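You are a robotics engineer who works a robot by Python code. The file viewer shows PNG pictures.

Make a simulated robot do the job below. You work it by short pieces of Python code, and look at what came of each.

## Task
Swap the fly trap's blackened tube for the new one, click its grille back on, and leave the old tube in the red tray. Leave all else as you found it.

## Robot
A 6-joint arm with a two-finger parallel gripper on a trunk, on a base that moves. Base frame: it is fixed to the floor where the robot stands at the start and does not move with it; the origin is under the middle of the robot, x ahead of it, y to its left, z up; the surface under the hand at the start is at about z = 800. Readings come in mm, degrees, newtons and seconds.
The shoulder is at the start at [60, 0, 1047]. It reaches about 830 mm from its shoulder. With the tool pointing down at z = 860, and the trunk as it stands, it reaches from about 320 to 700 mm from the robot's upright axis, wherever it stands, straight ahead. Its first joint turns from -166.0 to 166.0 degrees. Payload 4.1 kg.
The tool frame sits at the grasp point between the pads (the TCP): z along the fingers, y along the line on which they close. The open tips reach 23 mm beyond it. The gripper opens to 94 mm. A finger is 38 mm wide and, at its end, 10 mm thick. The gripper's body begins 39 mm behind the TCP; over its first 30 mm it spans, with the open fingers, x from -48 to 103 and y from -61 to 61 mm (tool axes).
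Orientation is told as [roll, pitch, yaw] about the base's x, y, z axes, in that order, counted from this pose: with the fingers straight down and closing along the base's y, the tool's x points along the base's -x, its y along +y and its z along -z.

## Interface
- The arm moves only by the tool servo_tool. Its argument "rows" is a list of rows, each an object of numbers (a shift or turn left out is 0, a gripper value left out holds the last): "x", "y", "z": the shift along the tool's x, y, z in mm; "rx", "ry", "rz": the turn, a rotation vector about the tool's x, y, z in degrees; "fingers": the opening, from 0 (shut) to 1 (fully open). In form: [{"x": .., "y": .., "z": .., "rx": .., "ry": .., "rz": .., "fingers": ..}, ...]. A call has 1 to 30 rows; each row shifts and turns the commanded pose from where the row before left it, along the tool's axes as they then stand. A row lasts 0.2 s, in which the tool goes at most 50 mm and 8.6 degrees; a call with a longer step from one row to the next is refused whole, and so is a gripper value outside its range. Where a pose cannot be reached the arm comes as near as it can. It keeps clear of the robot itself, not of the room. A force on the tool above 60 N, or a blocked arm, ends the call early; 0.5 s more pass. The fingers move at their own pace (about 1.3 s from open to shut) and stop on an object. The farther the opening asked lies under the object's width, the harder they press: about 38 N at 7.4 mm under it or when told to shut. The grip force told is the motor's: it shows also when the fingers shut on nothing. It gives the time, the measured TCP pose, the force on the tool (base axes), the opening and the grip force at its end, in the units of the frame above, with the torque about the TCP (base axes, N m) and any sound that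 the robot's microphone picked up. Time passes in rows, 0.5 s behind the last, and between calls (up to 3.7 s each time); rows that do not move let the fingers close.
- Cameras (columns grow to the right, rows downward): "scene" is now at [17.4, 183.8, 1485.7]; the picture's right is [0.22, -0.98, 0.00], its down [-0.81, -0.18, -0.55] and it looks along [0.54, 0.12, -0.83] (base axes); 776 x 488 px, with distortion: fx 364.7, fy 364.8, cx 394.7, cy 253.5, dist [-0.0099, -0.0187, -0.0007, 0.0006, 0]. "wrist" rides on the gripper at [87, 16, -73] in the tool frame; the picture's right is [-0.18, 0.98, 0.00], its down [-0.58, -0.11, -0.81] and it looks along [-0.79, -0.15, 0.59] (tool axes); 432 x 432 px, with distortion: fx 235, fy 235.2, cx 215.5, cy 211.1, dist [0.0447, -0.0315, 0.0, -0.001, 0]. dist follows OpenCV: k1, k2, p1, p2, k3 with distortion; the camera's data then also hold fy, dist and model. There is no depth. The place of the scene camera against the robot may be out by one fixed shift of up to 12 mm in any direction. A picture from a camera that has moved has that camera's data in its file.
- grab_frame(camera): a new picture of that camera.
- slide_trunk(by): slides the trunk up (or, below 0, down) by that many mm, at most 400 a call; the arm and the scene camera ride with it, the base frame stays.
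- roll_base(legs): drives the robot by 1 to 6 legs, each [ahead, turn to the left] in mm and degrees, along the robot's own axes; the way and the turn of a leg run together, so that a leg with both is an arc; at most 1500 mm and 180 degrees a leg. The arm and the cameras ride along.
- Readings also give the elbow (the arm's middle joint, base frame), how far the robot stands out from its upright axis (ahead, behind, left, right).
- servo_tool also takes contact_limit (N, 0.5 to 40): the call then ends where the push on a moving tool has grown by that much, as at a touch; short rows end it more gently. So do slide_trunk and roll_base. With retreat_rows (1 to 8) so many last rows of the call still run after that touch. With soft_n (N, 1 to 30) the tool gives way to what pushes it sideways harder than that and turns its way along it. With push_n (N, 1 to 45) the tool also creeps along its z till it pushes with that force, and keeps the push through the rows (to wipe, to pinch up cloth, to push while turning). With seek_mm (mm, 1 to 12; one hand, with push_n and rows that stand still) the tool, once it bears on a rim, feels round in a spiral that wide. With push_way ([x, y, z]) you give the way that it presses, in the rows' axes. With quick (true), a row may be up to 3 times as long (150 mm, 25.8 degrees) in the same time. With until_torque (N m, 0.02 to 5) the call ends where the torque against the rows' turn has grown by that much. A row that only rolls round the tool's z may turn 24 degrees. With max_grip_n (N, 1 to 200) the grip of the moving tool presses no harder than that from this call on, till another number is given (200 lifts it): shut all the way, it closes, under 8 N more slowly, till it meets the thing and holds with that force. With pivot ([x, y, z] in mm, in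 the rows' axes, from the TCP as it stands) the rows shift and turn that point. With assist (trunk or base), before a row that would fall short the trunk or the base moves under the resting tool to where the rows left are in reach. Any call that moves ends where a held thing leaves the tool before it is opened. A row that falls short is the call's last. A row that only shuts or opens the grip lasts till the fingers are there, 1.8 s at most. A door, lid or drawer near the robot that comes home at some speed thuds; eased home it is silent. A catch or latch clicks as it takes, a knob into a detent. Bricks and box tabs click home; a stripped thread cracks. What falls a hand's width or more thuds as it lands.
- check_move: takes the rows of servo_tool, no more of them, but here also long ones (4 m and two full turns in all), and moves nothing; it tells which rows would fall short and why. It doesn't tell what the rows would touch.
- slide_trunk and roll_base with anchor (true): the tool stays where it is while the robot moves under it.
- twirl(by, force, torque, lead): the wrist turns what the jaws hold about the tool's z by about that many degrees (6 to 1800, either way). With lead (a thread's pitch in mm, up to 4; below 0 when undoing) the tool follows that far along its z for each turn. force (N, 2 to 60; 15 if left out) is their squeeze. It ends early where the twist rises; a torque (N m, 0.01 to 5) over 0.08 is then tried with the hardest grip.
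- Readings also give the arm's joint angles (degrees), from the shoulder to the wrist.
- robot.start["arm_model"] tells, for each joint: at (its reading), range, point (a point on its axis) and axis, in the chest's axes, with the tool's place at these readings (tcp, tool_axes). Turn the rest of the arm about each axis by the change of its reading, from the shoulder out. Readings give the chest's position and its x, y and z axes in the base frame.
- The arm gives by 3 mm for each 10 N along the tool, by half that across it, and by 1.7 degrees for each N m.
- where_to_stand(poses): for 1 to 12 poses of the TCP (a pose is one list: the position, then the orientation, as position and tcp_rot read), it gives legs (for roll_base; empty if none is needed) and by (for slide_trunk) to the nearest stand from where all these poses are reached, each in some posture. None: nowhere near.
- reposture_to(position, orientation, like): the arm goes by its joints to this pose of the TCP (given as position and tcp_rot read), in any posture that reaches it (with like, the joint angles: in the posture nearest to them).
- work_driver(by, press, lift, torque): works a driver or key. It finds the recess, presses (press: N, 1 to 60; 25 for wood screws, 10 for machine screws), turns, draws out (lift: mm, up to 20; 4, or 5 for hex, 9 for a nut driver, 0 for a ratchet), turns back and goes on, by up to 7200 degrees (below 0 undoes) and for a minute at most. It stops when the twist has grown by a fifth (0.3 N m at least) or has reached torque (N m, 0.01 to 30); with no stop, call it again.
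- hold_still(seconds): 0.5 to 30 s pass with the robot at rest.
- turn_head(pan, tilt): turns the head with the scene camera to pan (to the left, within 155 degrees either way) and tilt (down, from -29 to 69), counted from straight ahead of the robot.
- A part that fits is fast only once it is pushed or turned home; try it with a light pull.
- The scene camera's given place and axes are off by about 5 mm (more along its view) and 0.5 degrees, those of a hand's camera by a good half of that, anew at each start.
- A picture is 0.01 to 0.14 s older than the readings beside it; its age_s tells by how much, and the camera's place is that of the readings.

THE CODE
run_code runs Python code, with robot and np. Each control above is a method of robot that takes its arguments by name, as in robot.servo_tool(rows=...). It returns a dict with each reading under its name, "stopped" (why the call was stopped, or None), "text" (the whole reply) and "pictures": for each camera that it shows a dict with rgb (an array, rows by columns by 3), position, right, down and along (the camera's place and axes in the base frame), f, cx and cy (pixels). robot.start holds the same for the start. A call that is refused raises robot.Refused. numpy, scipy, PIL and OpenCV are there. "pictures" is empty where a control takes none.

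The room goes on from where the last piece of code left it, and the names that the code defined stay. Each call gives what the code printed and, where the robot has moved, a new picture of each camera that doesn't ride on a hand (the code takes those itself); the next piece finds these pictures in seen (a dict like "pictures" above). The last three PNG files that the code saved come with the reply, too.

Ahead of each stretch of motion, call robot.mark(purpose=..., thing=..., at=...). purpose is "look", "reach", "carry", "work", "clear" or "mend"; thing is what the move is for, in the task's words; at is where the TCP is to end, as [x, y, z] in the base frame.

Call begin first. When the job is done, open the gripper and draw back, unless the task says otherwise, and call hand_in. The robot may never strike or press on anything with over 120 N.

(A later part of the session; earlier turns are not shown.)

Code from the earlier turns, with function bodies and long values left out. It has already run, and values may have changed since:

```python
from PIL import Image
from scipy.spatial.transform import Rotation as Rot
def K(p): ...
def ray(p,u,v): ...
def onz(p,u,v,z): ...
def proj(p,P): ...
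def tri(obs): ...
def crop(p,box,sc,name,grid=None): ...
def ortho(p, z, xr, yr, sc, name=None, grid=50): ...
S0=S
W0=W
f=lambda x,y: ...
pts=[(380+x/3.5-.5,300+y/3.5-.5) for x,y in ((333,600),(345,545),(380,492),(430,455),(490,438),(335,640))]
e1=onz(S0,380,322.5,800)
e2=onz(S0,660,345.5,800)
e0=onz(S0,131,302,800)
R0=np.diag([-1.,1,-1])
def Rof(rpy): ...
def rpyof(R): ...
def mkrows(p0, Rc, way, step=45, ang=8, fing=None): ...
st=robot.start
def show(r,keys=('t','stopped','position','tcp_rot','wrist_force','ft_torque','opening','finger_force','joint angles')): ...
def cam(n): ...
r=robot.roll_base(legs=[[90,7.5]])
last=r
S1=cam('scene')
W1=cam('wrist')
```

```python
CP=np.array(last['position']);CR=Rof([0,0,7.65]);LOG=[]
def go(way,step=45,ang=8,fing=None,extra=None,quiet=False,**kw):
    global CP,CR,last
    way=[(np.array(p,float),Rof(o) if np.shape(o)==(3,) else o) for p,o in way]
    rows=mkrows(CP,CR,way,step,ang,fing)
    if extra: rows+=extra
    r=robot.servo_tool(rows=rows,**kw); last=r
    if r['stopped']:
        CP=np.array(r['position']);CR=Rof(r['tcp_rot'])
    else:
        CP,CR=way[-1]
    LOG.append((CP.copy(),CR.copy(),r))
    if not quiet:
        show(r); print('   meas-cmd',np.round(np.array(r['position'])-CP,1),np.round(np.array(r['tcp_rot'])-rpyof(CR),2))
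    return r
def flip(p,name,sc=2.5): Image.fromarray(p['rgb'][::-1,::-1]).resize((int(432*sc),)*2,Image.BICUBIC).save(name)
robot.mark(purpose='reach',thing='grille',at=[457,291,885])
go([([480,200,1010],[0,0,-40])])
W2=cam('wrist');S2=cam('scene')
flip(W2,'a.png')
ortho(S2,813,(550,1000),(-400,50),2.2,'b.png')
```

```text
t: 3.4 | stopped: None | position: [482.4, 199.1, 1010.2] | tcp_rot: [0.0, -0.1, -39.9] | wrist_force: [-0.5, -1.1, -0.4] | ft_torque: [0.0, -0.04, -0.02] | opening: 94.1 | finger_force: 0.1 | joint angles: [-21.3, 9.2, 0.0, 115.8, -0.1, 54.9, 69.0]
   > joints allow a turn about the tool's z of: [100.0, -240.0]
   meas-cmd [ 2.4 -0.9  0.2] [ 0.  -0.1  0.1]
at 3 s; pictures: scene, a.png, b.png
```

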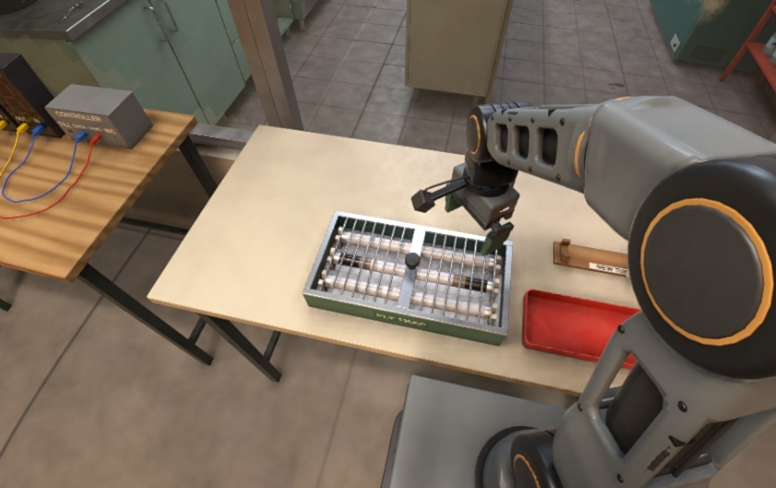

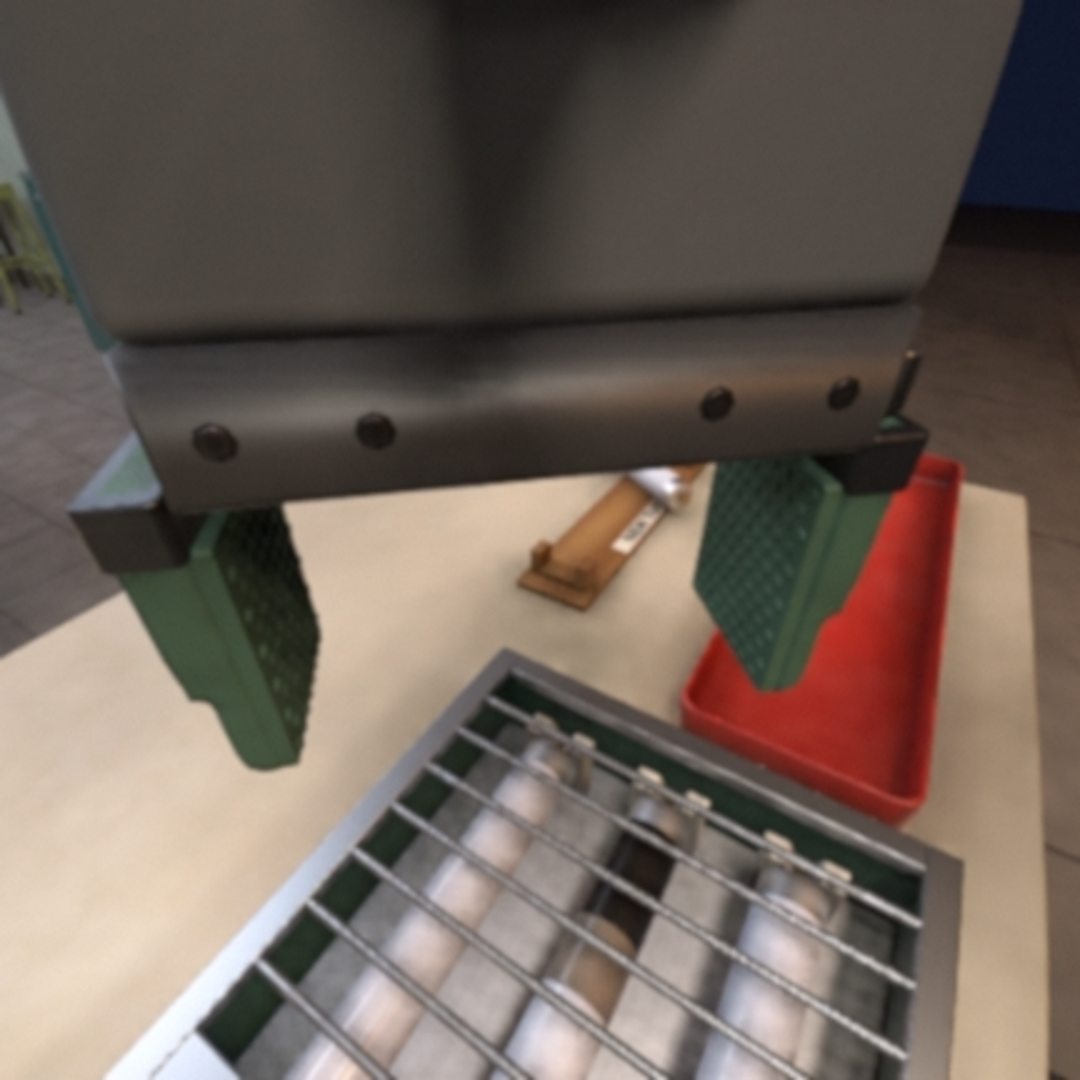

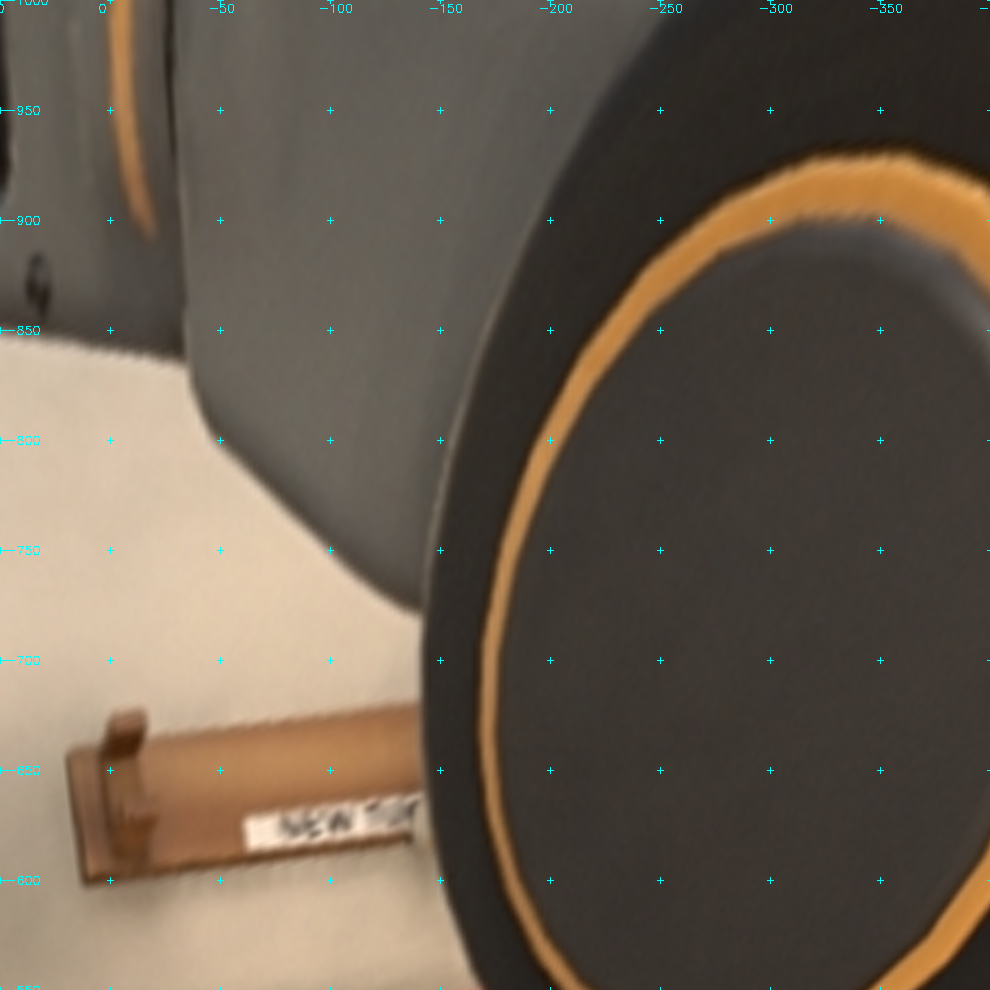

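```python
go([([456,291,955],[0,0,-82.3])])
W3=cam('wrist');S3=cam('scene')
flip(W3,'a.png')
crop(S3,(300,160,520,350),6,'b.png',10)
```

```text
t: 5.1 | stopped: None | position: [457.3, 288.7, 953.6] | tcp_rot: [-0.3, -0.3, -82.1] | wrist_force: [0.1, 0.1, 0.2] | ft_torque: [-0.02, -0.01, 0.0] | opening: 94.1 | finger_force: 0.0 | joint angles: [-34.0, 19.9, 0.0, 112.1, -0.2, 48.3, 123.9]
   > joints allow a turn about the tool's z of: [40.0, -290.0]
   meas-cmd [ 1.3 -2.3 -1.4] [-0.3 -0.3  0.2]
at 5 s; pictures: scene, a.png, b.png
```

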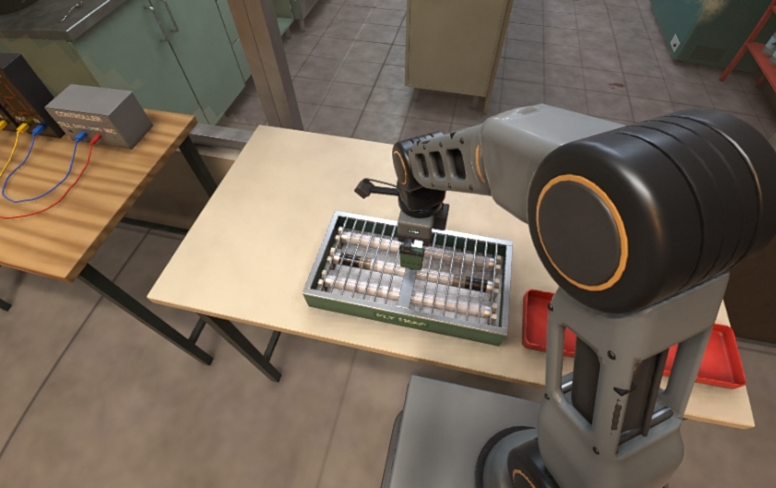

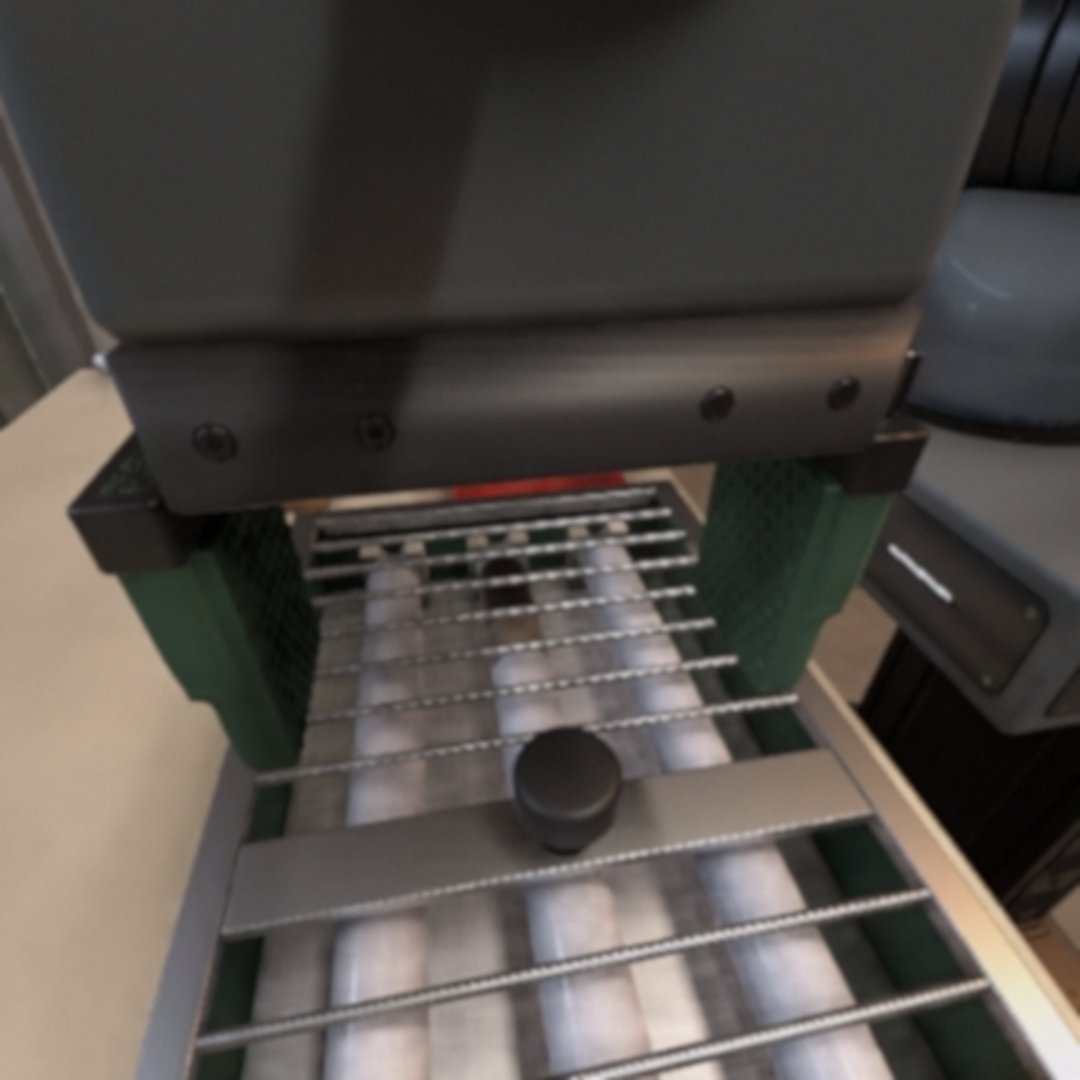

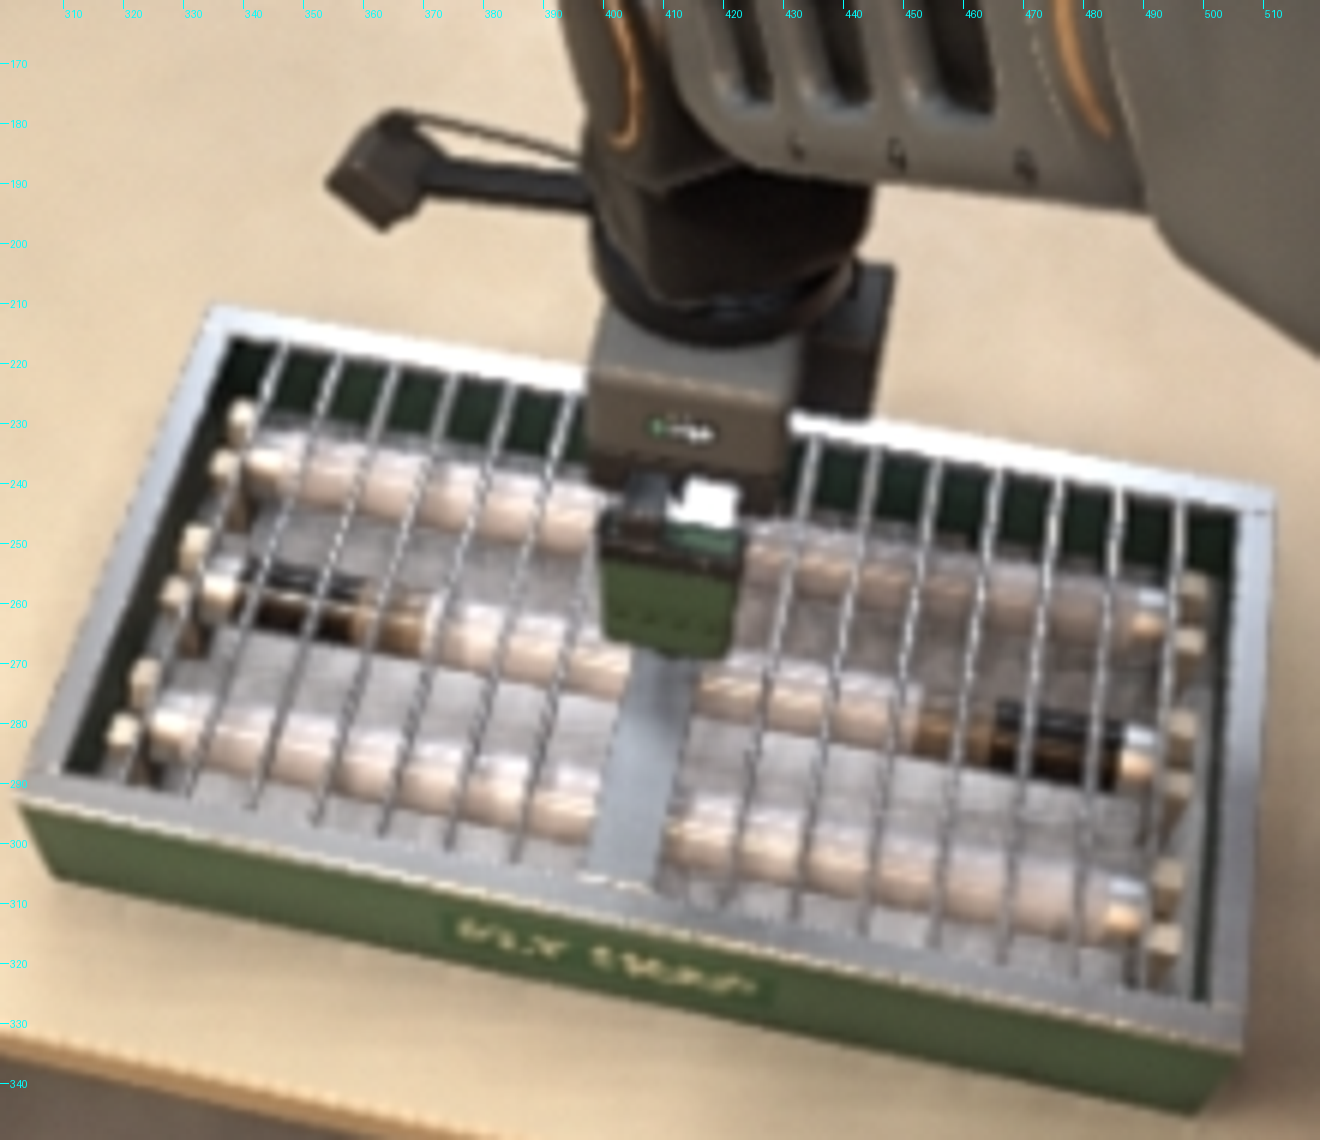

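```python
def uf(X,Y,sc=2.5): return (431-(X/sc-.5),431-(Y/sc-.5))
def fu(uv,sc=2.5): return np.round((431-np.array(uv)+.5)*sc,1)
def toolcam(p,r):
    R=Rof(r['tcp_rot']);P=np.array(r['position'])
    q=dict(p);q['position']=R.T@(p['position']-P)
    for k in('right','down','along'): q[k]=R.T@p[k]
    return q
TC=toolcam(W3,last);print({k:np.round(TC[k],4) for k in('position','right','down','along')})
print(fu(proj(TC,[[19,47,23],[-19,47,23],[19,-47,23],[-19,-47,23],[0,0,0]])))
def fcrop(p,box,sc,name,pts=None):
    # box in flipped 2.5x coordinates
    from PIL import ImageDraw
    x0,y0,x1,y1=box
    im=Image.fromarray(p['rgb'][::-1,::-1]).resize((int((x1-x0)*sc),int((y1-y0)*sc)),Image.BICUBIC,box=(x0/2.5,y0/2.5,x1/2.5,y1/2.5))
    d=ImageDraw.Draw(im); g=20 if x1-x0<400 else 50
    for u in range((x0//g+1)*g,x1,g):
        x=(u-x0)*sc; d.line([(x,0),(x,8)],fill=(0,255,255)); d.text((x+2,8),str(u),fill=(0,255,255))
    for v in range((y0//g+1)*g,y1,g):
        y=(v-y0)*sc; d.line([(0,y),(8,y)],fill=(0,255,255)); d.text((10,y-5),str(v),fill=(0,255,255))
    if pts is not None:
        for X,Y in pts:
            x=(X-x0)*sc;y=(Y-y0)*sc; d.line([(x-5,y),(x+5,y)],fill=(255,0,0)); d.line([(x,y-5),(x,y+5)],fill=(255,0,0))
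    im.save(name)
fcrop(W3,(200,460,900,960),2.2,'a.png',fu(proj(TC,[[19,47,23],[-19,47,23],[19,-47,23],[-19,-47,23],[0,0,0]])))
crop(S1,(390,240,435,285),16,'b.png',5)
print('knob',tri([(W3,*uf(567,773)),(S0,*f(723,372))]))
print('far right corner',tri([(W1,*uf(256,842)),(W2,*uf(505,648))]),tri([(W0,750/2-.5,279/2-.5),(W1,*uf(256,842)),(W2,*uf(505,648)),(W3,*uf(298,516))]))
print('near right corner',tri([(W2,*uf(964,861)),(W3,*uf(672,481))]))
print('rack corner',tri([(W0,288,137),(W1,*uf(484,850)),(W2,*uf(584,611))]))
```

```text
{'position': array([ 87.0577,  16.9989, -73.4468]), 'right': array([-0.1845,  0.9829, -0.0022]), 'down': array([-0.5805, -0.1107, -0.8067]), 'along': array([-0.7931, -0.1476,  0.591 ])}
[[307.2 783. ]
 [329.  635.6]
 [789.2 704.9]
 [710.7 586.9]
 [544.1 586. ]]
knob (array([451.58951245, 290.72258728, 895.15785381]), [0.3, 0.3])
far right corner (array([580.20548757, 110.74811514, 862.34966363]), [0.4, 0.4]) (array([578.87033077, 111.05056007, 861.99667423]), [0.9, 1.8, 0.9, 3.4])
near right corner (array([374.36587367,  82.88236313, 860.78893633]), [2.3, 2.3])
rack corner (array([600.54800118,   7.63591561, 804.08989028]), [0.8, 0.6, 0.4])
at 5 s; pictures: a.png, b.png
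```

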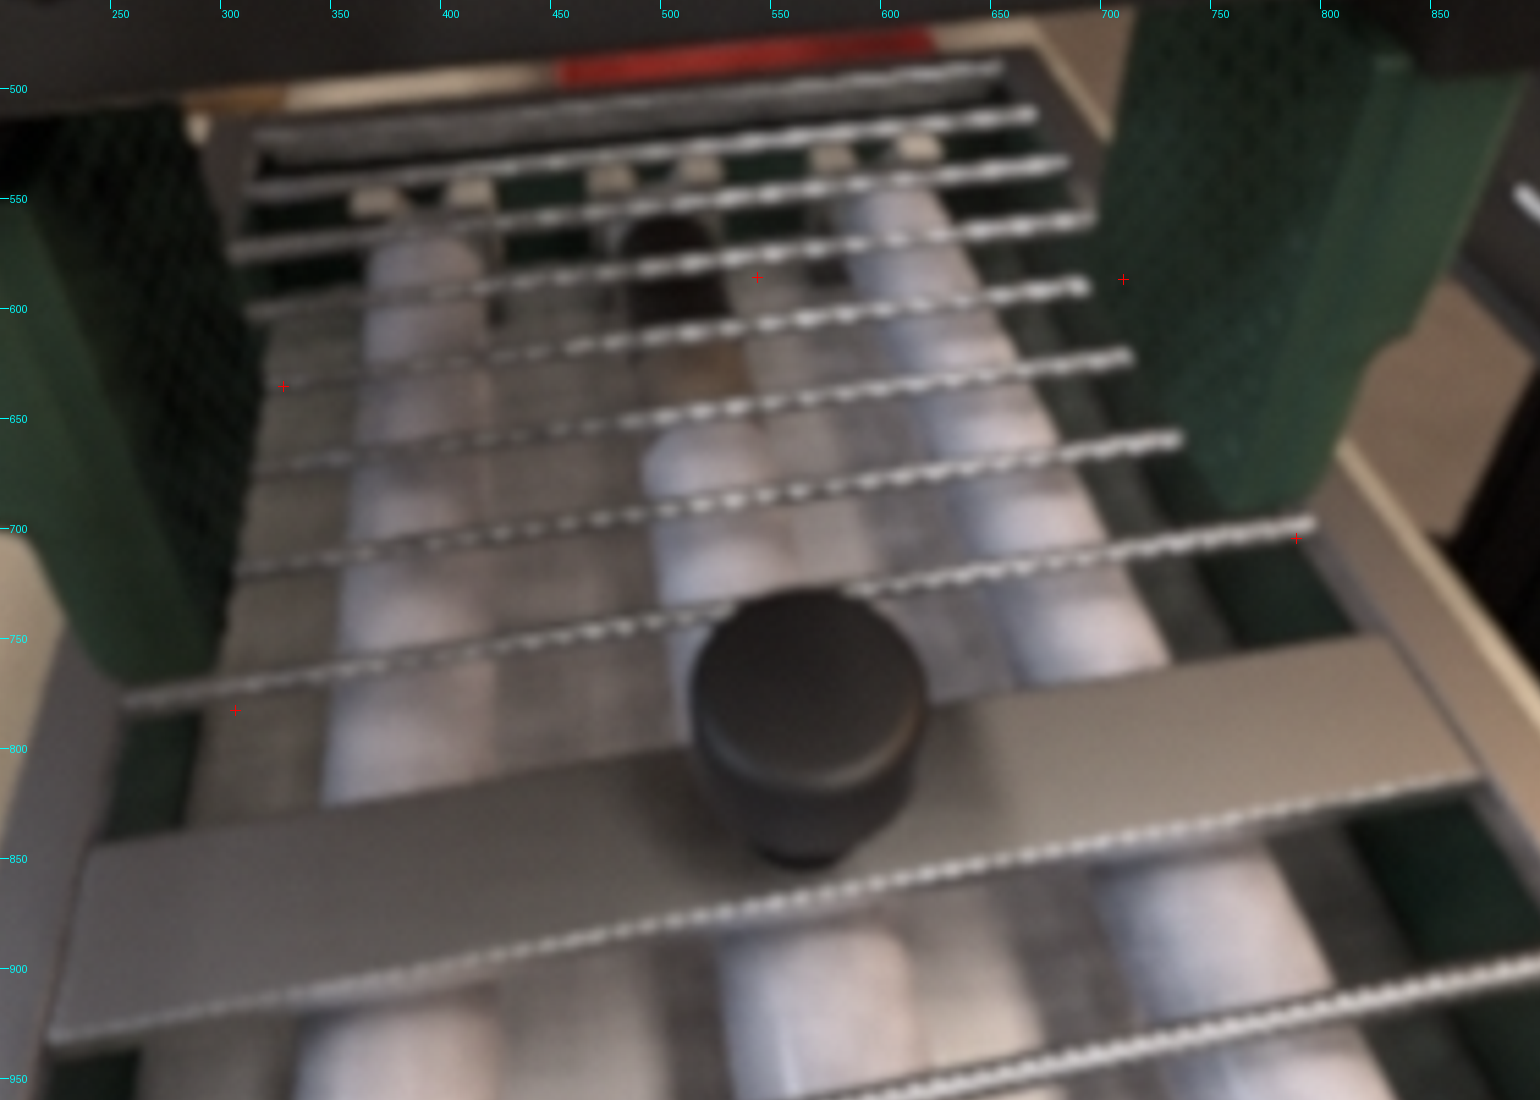

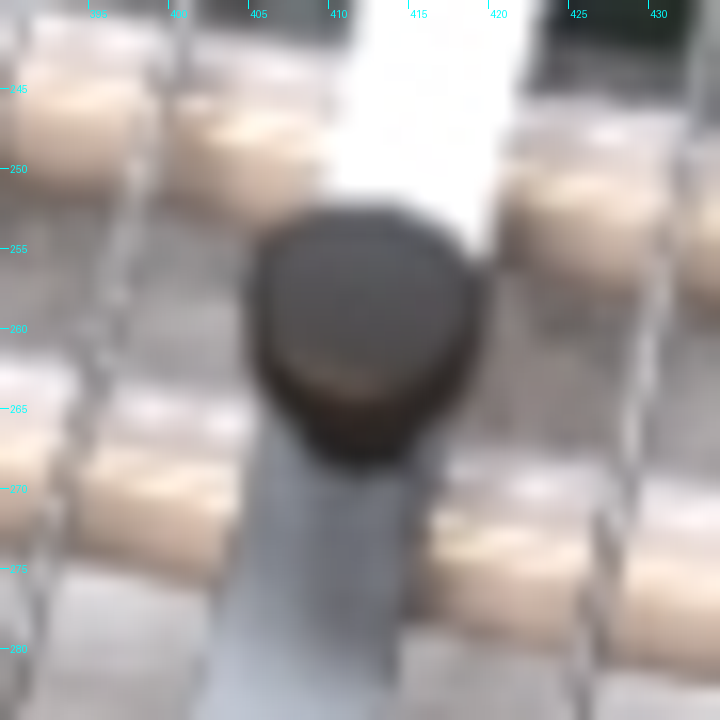

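```python
fcrop(W1,(60,330,500,800),2.6,'a.png')
fcrop(W1,(640,300,960,720),2.9,'b.png')
def blobc(p,X,Y,rad=11):
    g=p['rgb'].astype(float).mean(2);u,v=uf(X,Y)
    vv,uu=np.mgrid[:432,:432]
    for it in range(3):
        d=np.hypot(uu-u,vv-v);ring=(d>rad)&(d<rad+2)
        A=np.stack([np.ones(ring.sum()),uu[ring]-u,vv[ring]-v,(vv[ring]-v)**2],1);c=np.linalg.lstsq(A,g[ring],rcond=None)[0]
        bg=c[0]+c[1]*(uu-u)+c[2]*(vv-v)+c[3]*(vv-v)**2
        wgt=np.clip((1-g/bg)-0.12,0,0.2)*(d<=rad)
        u=(wgt*uu).sum()/wgt.sum();v=(wgt*vv).sum()/wgt.sum()
    return u,v
TC0=toolcam(W0,robot.start);TC1=toolcam(W1,dict(position=[518.3,-17.3,1063.5],tcp_rot=[-0.1,0,7.7]));TC2=toolcam(W2,LOG[0][2])
for T in(TC0,TC1,TC2,TC): print(np.round(T['position'],1),np.round(T['along'],4),np.round(T['right'],4))
for Wp in (W0,W1,W2):
  sc=[blobc(Wp,*q) for q in((213,441),(375,431),(716,402),(843,392))]
  print(fu(sc).tolist())
  out=[]
  for q in sc:
    o,d=ray(TC0,*q);out.append(o+d*(20-o[0])/d[0])
  out=np.array(out);print(np.round(out,2).tolist(),(out[0,1]+out[3,1])/2,(out[1,1]+out[2,1])/2)
```

```text
[ 87.6  16.4 -73.3] [-0.7924 -0.1498  0.5912] [-1.858e-01  9.826e-01 -1.000e-04]
[ 87.4  14.3 -73.9] [-0.7928 -0.1474  0.5915] [-1.833e-01  9.830e-01 -6.000e-04]
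[ 86.2  17.2 -74. ] [-0.7927 -0.1499  0.5909] [-1.852e-01  9.827e-01  6.000e-04]
[ 87.1  17.  -73.4] [-0.7931 -0.1476  0.591 ] [-0.1845  0.9829 -0.0022]
[[215.0, 442.8], [375.7, 431.7], [717.3, 405.3], [843.9, 394.9]]
[[20.0, 41.26, -43.28], [20.0, 23.5, -43.21], [20.0, -19.84, -43.14], [20.0, -37.74, -43.12]] 1.7575223946776042 1.8337497296630456
[[215.1, 442.9], [375.6, 431.8], [717.9, 405.0], [844.0, 394.7]]
[[20.0, 41.24, -43.27], [20.0, 23.51, -43.19], [20.0, -19.91, -43.17], [20.0, -37.74, -43.14]] 1.750755554578884 1.7991325744696454
[[215.5, 444.1], [375.9, 432.1], [717.0, 405.7], [843.7, 395.3]]
[[20.0, 41.25, -43.12], [20.0, 23.49, -43.15], [20.0, -19.81, -43.09], [20.0, -37.73, -43.05]] 1.7609497832617613 1.840069389044956
at 5 s; pictures: a.png, b.png
```

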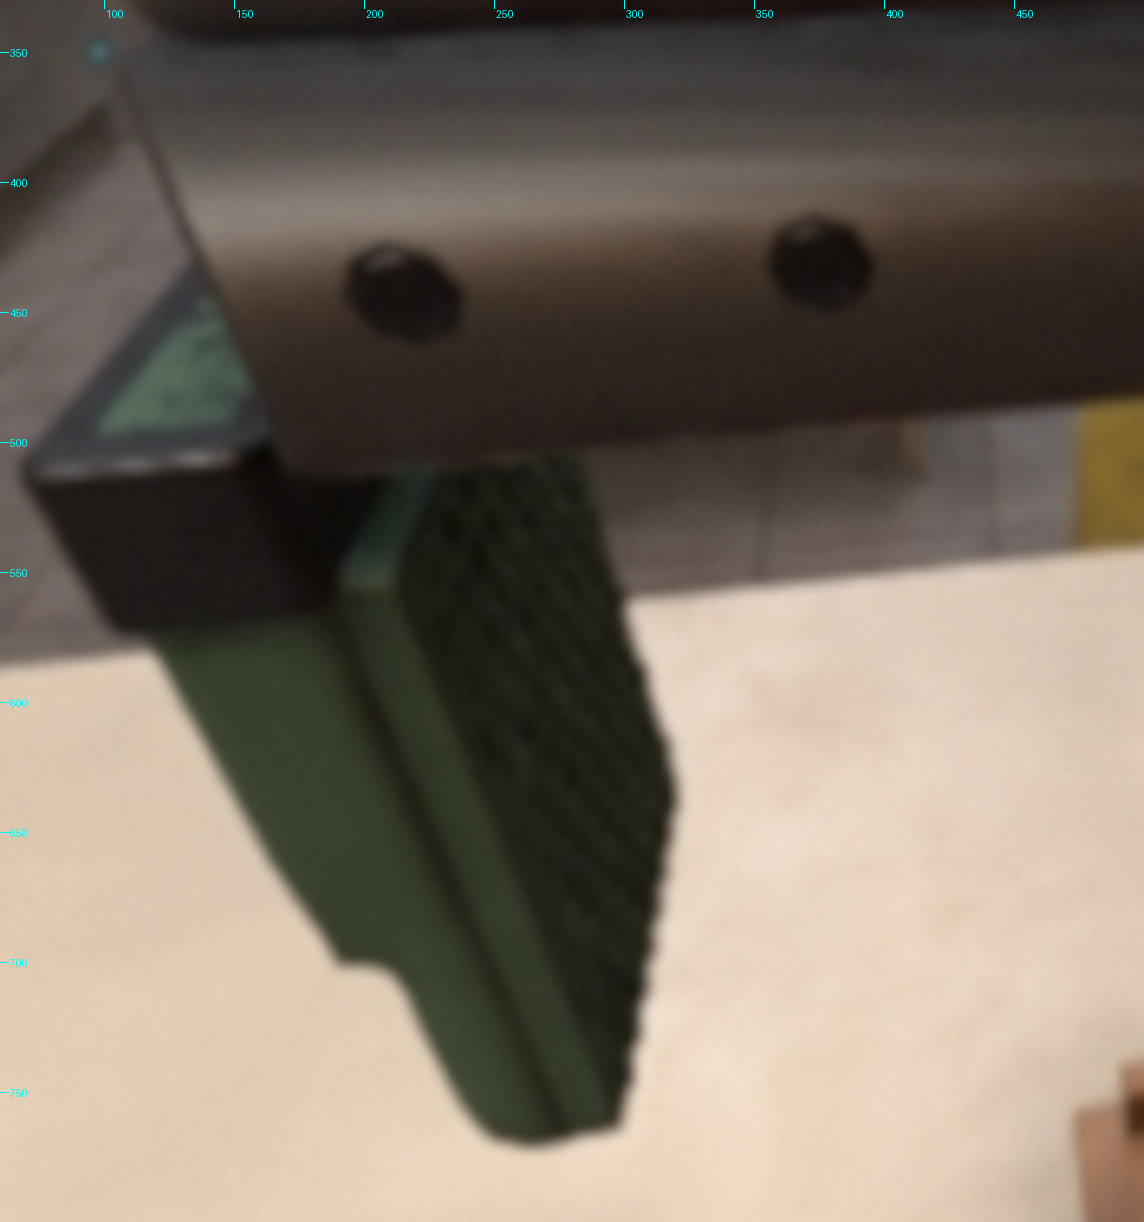

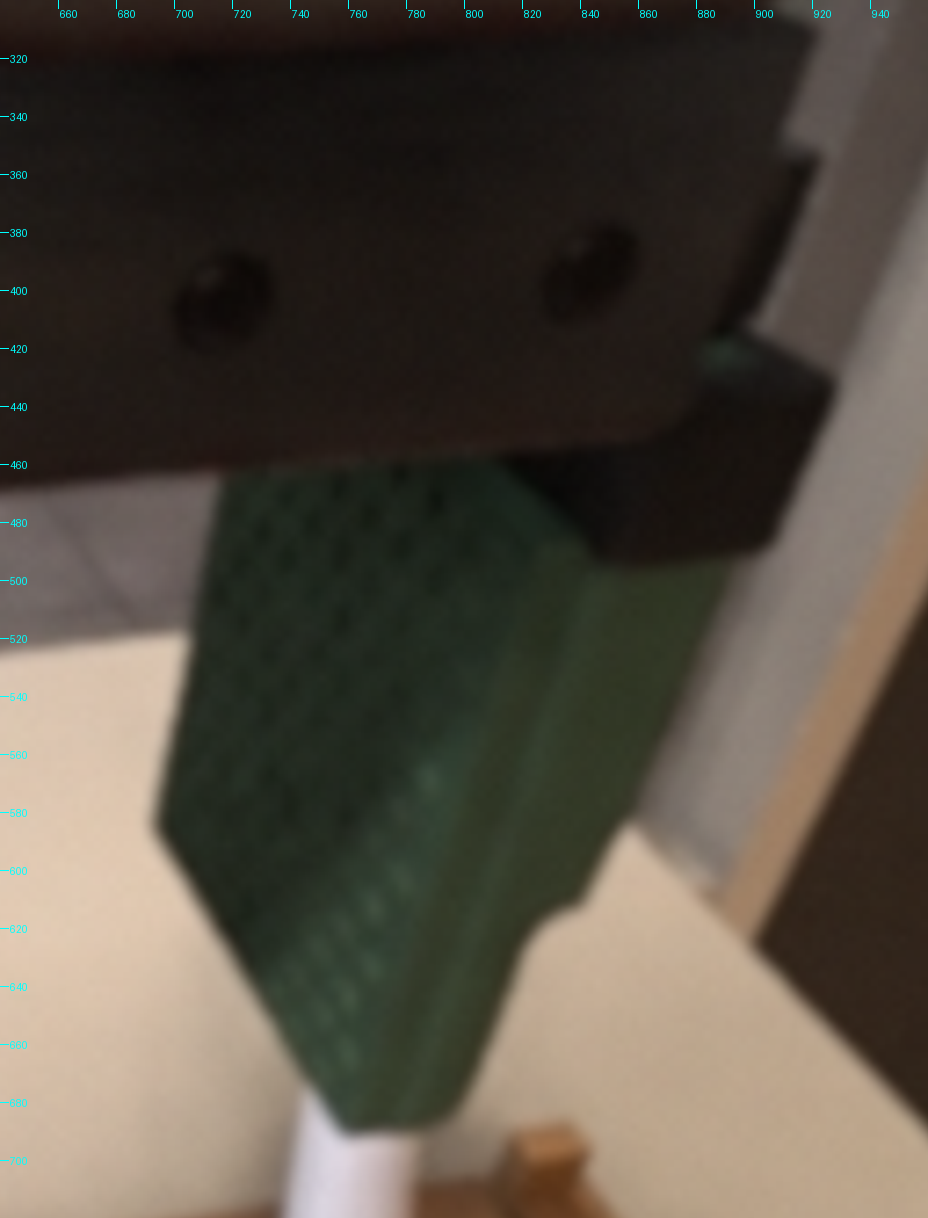

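```python
from scipy.optimize import least_squares
Cp0=np.array([87.1,16.2,-73.5])
CRm=np.mean([np.stack([T['right'],T['down'],T['along']],1) for T in(TC0,TC1,TC2,TC)],0)
U,_,Vt=np.linalg.svd(CRm);CRm=U@Vt
def mkcam(base,pos,M):
    q=dict(base);q['position']=pos;q['right'],q['down'],q['along']=M.T;return q
def tcam(x): return mkcam(W0,Cp0+x[:3],Rot.from_rotvec(np.radians(x[3:6])).as_matrix()@CRm)
fobs=np.array([uf(*q) for q in((299,763),(321,635),(759,692),(692.5,584))])
sobs=np.array([uf(*q) for q in((215,442.8),(375.7,431.7),(717.5,405.2),(843.9,394.8))])
def gres(x):
    c=tcam(x);w,zt,ya,yb,zs=x[6:11]
    r=(proj(c,[[w,47,zt],[-w,47,zt],[w,-47,zt],[-w,-47,zt]])-fobs).ravel()/0.6
    r2=(proj(c,[[20,ya,zs],[20,yb,zs],[20,-yb,zs],[20,-ya,zs]])-sobs).ravel()/0.4
    return np.r_[r,r2,x[:3]/2.5,x[3:6]/0.3,(zt-23)/1.0]
fit=least_squares(gres,np.r_[np.zeros(6),17,22,39.5,21.6,-43]);print(np.round(fit.x,2),np.round(fit.fun,1))
XC=fit.x[:6].copy()
def fixw(p,x=None):
    # replace given mount by calibrated mount
    x=XC if x is None else x
    M=np.stack([p['right'],p['down'],p['along']],1);R=M@CRm.T;P=p['position']-R@Cp0
    c=tcam(x);q=mkcam(p,P+R@c['position'],R@np.stack([c['right'],c['down'],c['along']],1));q['tcp']=P;q['R']=R
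    return q
w0,w1,w2,w3=[fixw(p) for p in(W0,W1,W2,W3)]
print([np.round(q['tcp'],1) for q in(w0,w1,w2,w3)])
print('knob',tri([(w3,*uf(567.5,773)),(S0,*f(723,372)),(S1,412.2,258.2)]))
print('far right corner',tri([(w0,750/2-.5,279/2-.5),(w1,*uf(256,842)),(w2,*uf(505,648))]))
print('near right corner',tri([(w2,*uf(964,861)),(w3,*uf(672,481))]))
print('rack corner',tri([(w0,288,137),(w1,*uf(484,850)),(w2,*uf(584,611))]))
for z in(858,860,862):
    c=np.array([onz(w3,*uf(*q),z) for q in((240,845),(222,935),(829,748),(873,811))]);print(np.round(c,1).tolist(),np.round(c.mean(0),1),np.degrees(np.arctan2(*(c[1]-c[3])[[1,0]])),np.degrees(np.arctan2(*(c[0]-c[2])[[1,0]])))
ortho(w3,861,(330,600),(60,380),4,'a.png')
ortho(w2,861,(330,620),(50,300),4,'b.png')
ortho(S1,861,(300,620),(50,530),3,'c.png')
```

```text
[  3.88  -0.23  -2.08   0.34   0.3    0.38  17.66  23.33  41.65  22.89
 -43.57] [-1.2 -0.6  0.2  1.1 -1.3  0.7 -1.3 -1.5  0.8  0.2 -0.2  0.4 -0.3 -0.2
  1.1 -0.5  1.6 -0.1 -0.8  1.1  1.   1.3  0.3]
[array([ 423. ,  -82.8, 1063.9]), array([ 518.3,  -19.1, 1063.9]), array([ 483.6,  199.2, 1010.7]), array([458.2, 288.7, 953.6])]
knob (array([450.68555473, 291.77225859, 894.95565597]), [2.8, 1.7, 1.2])
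far right corner (array([577.29328098, 109.00568282, 859.79857867]), [0.5, 0.9, 0.9])
near right corner (array([367.38282861,  80.05400038, 857.4988935 ]), [1.7, 1.7])
rack corner (array([597.13856697,   4.0572261 , 801.07619674]), [0.1, 0.9, 0.8])
[[542.0, 288.1, 858.0], [538.3, 311.6, 858.0], [356.6, 264.4, 858.0], [353.3, 286.8, 858.0]] [447.6 287.7 858. ] 7.636701969923837 7.295524297356642
[[541.0, 289.2, 860.0], [537.4, 312.4, 860.0], [357.8, 265.8, 860.0], [354.6, 287.9, 860.0]] [447.7 288.8 860. ] 7.636701969923828 7.2955242973566135
[[540.1, 290.3, 862.0], [536.5, 313.3, 862.0], [359.0, 267.1, 862.0], [355.9, 289.0, 862.0]] [447.9 289.9 862. ] 7.636701969923832 7.295524297356629
at 5 s; pictures: a.png, b.png, c.png
```

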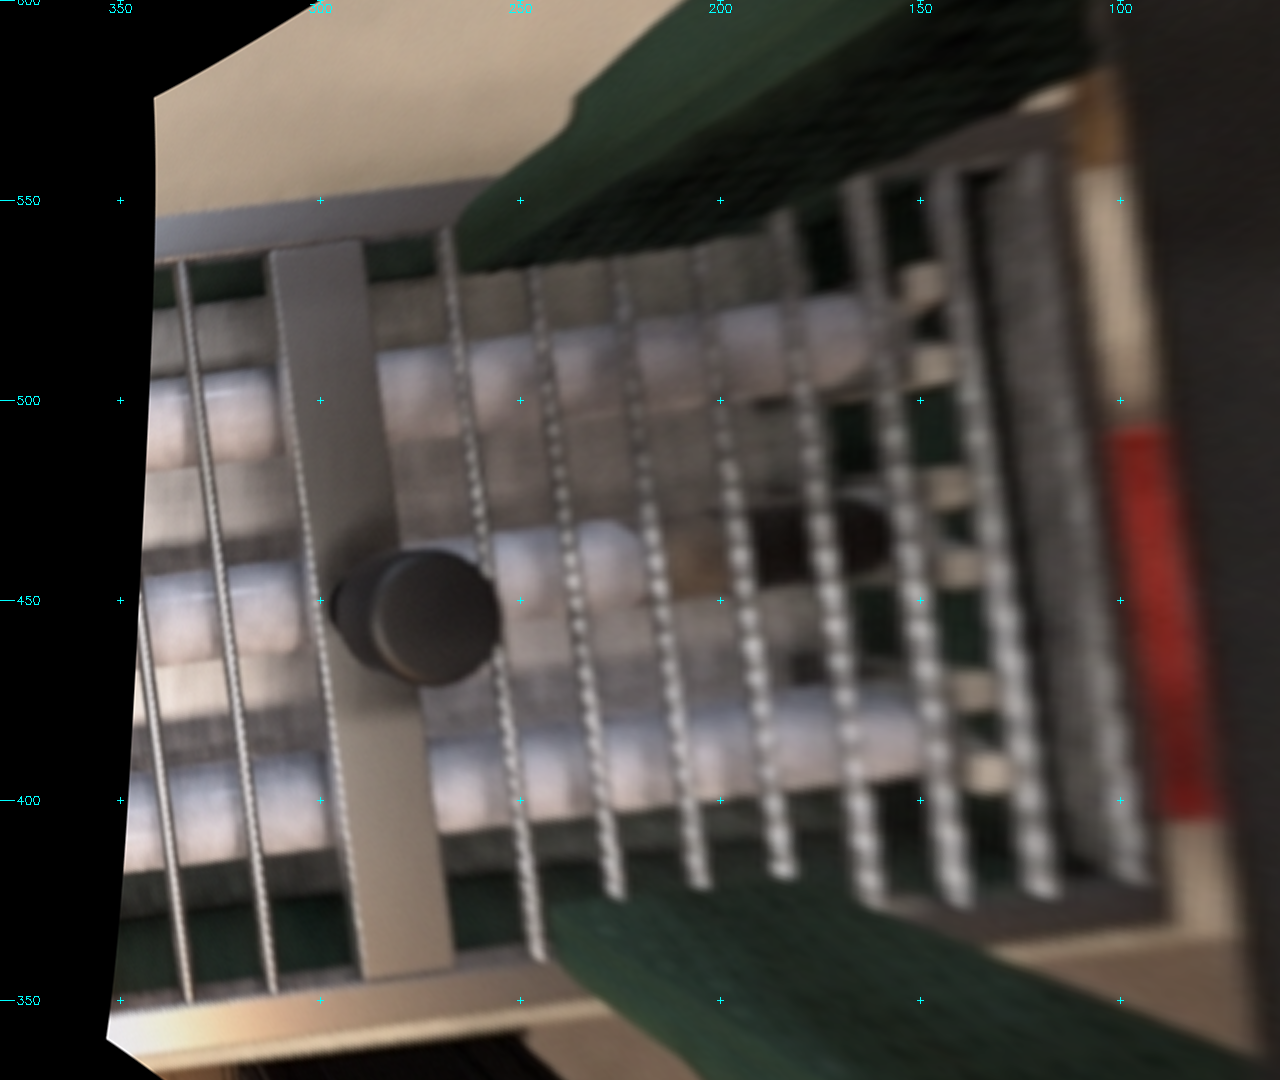

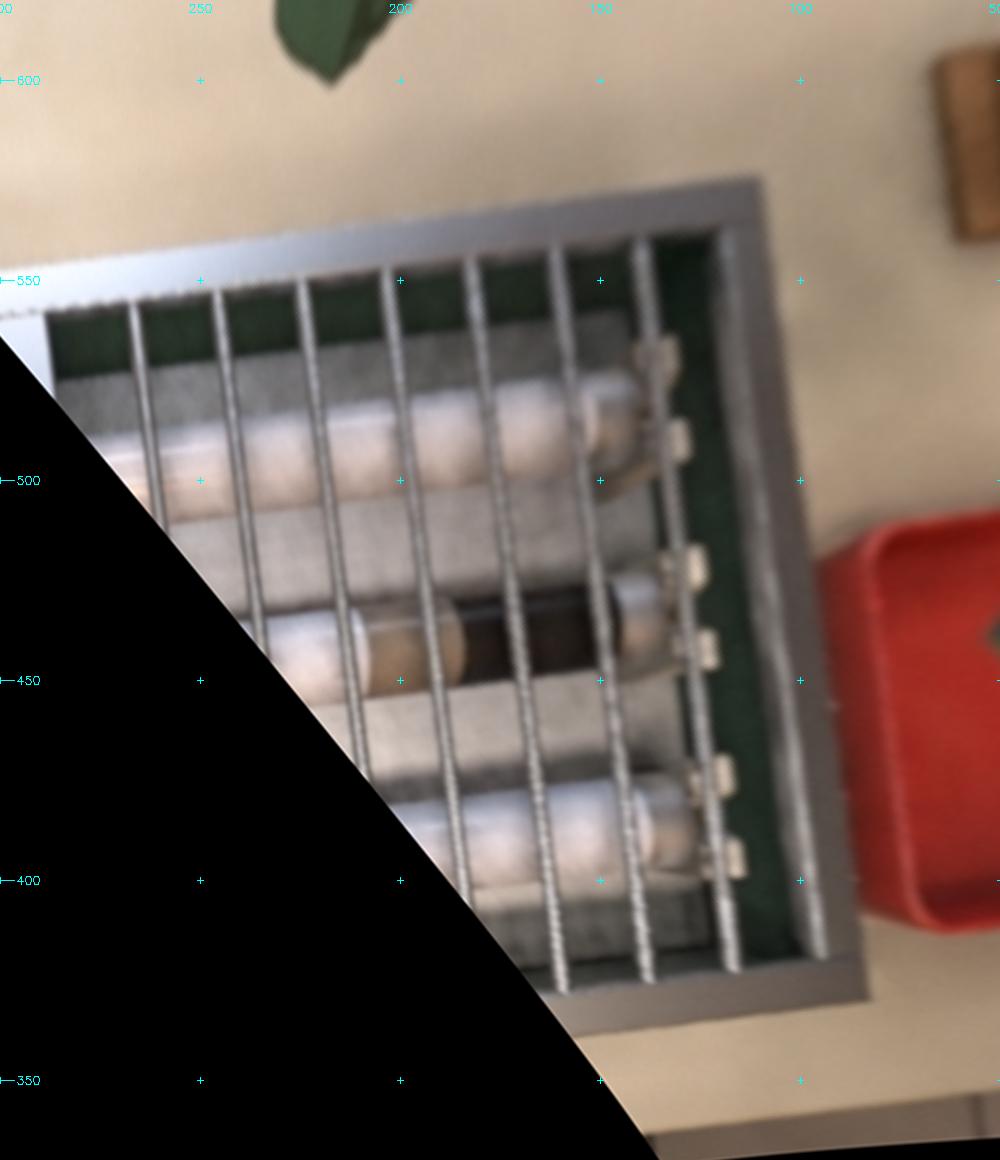

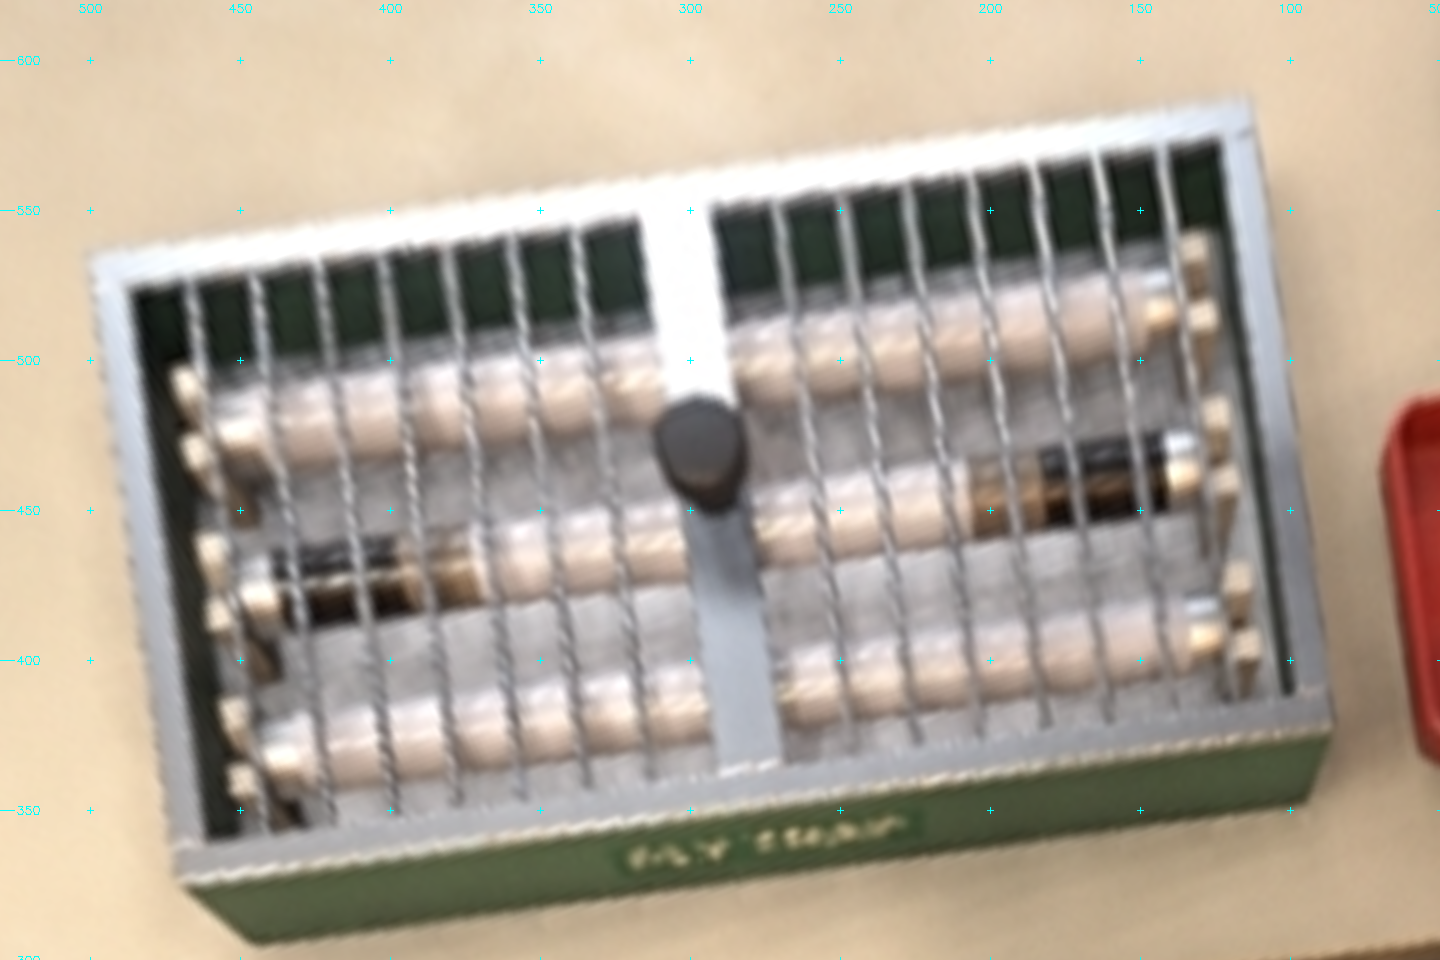

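```python
CP=np.array([457.7,288.9,954.0])
YAW=-82.4
go([([447.6,289.3,918],[0,0,YAW]),([447.6,289.3,891],[0,0,YAW])],step=15,fing=0.5)
W4=cam('wrist');w4=fixw(W4);print(w4['tcp'])
T=tcam(XC)
zk=-4
circ=[[13*np.cos(a),13*np.sin(a),zk] for a in np.arange(0,6.28,0.5236)]
fcrop(W4,(200,400,900,960),2.0,'a.png',fu(proj(T,circ)))
```

```text
t: 6.5 | stopped: None | position: [445.5, 290.8, 889.2] | tcp_rot: [0.2, -0.2, -82.5] | wrist_force: [-0.3, 0.5, 0.5] | ft_torque: [0.0, 0.0, -0.02] | opening: 47.6 | finger_force: 0.0 | joint angles: [-35.4, 26.7, 0.0, 115.7, -0.5, 37.6, 125.8]
   > joints allow a turn about the tool's z of: [40.0, -290.0]
   meas-cmd [-2.1  1.5 -1.8] [ 0.2 -0.2 -0.1]
[446.52591032 290.9079403  889.31241511]
at 6 s; pictures: scene, a.png
```

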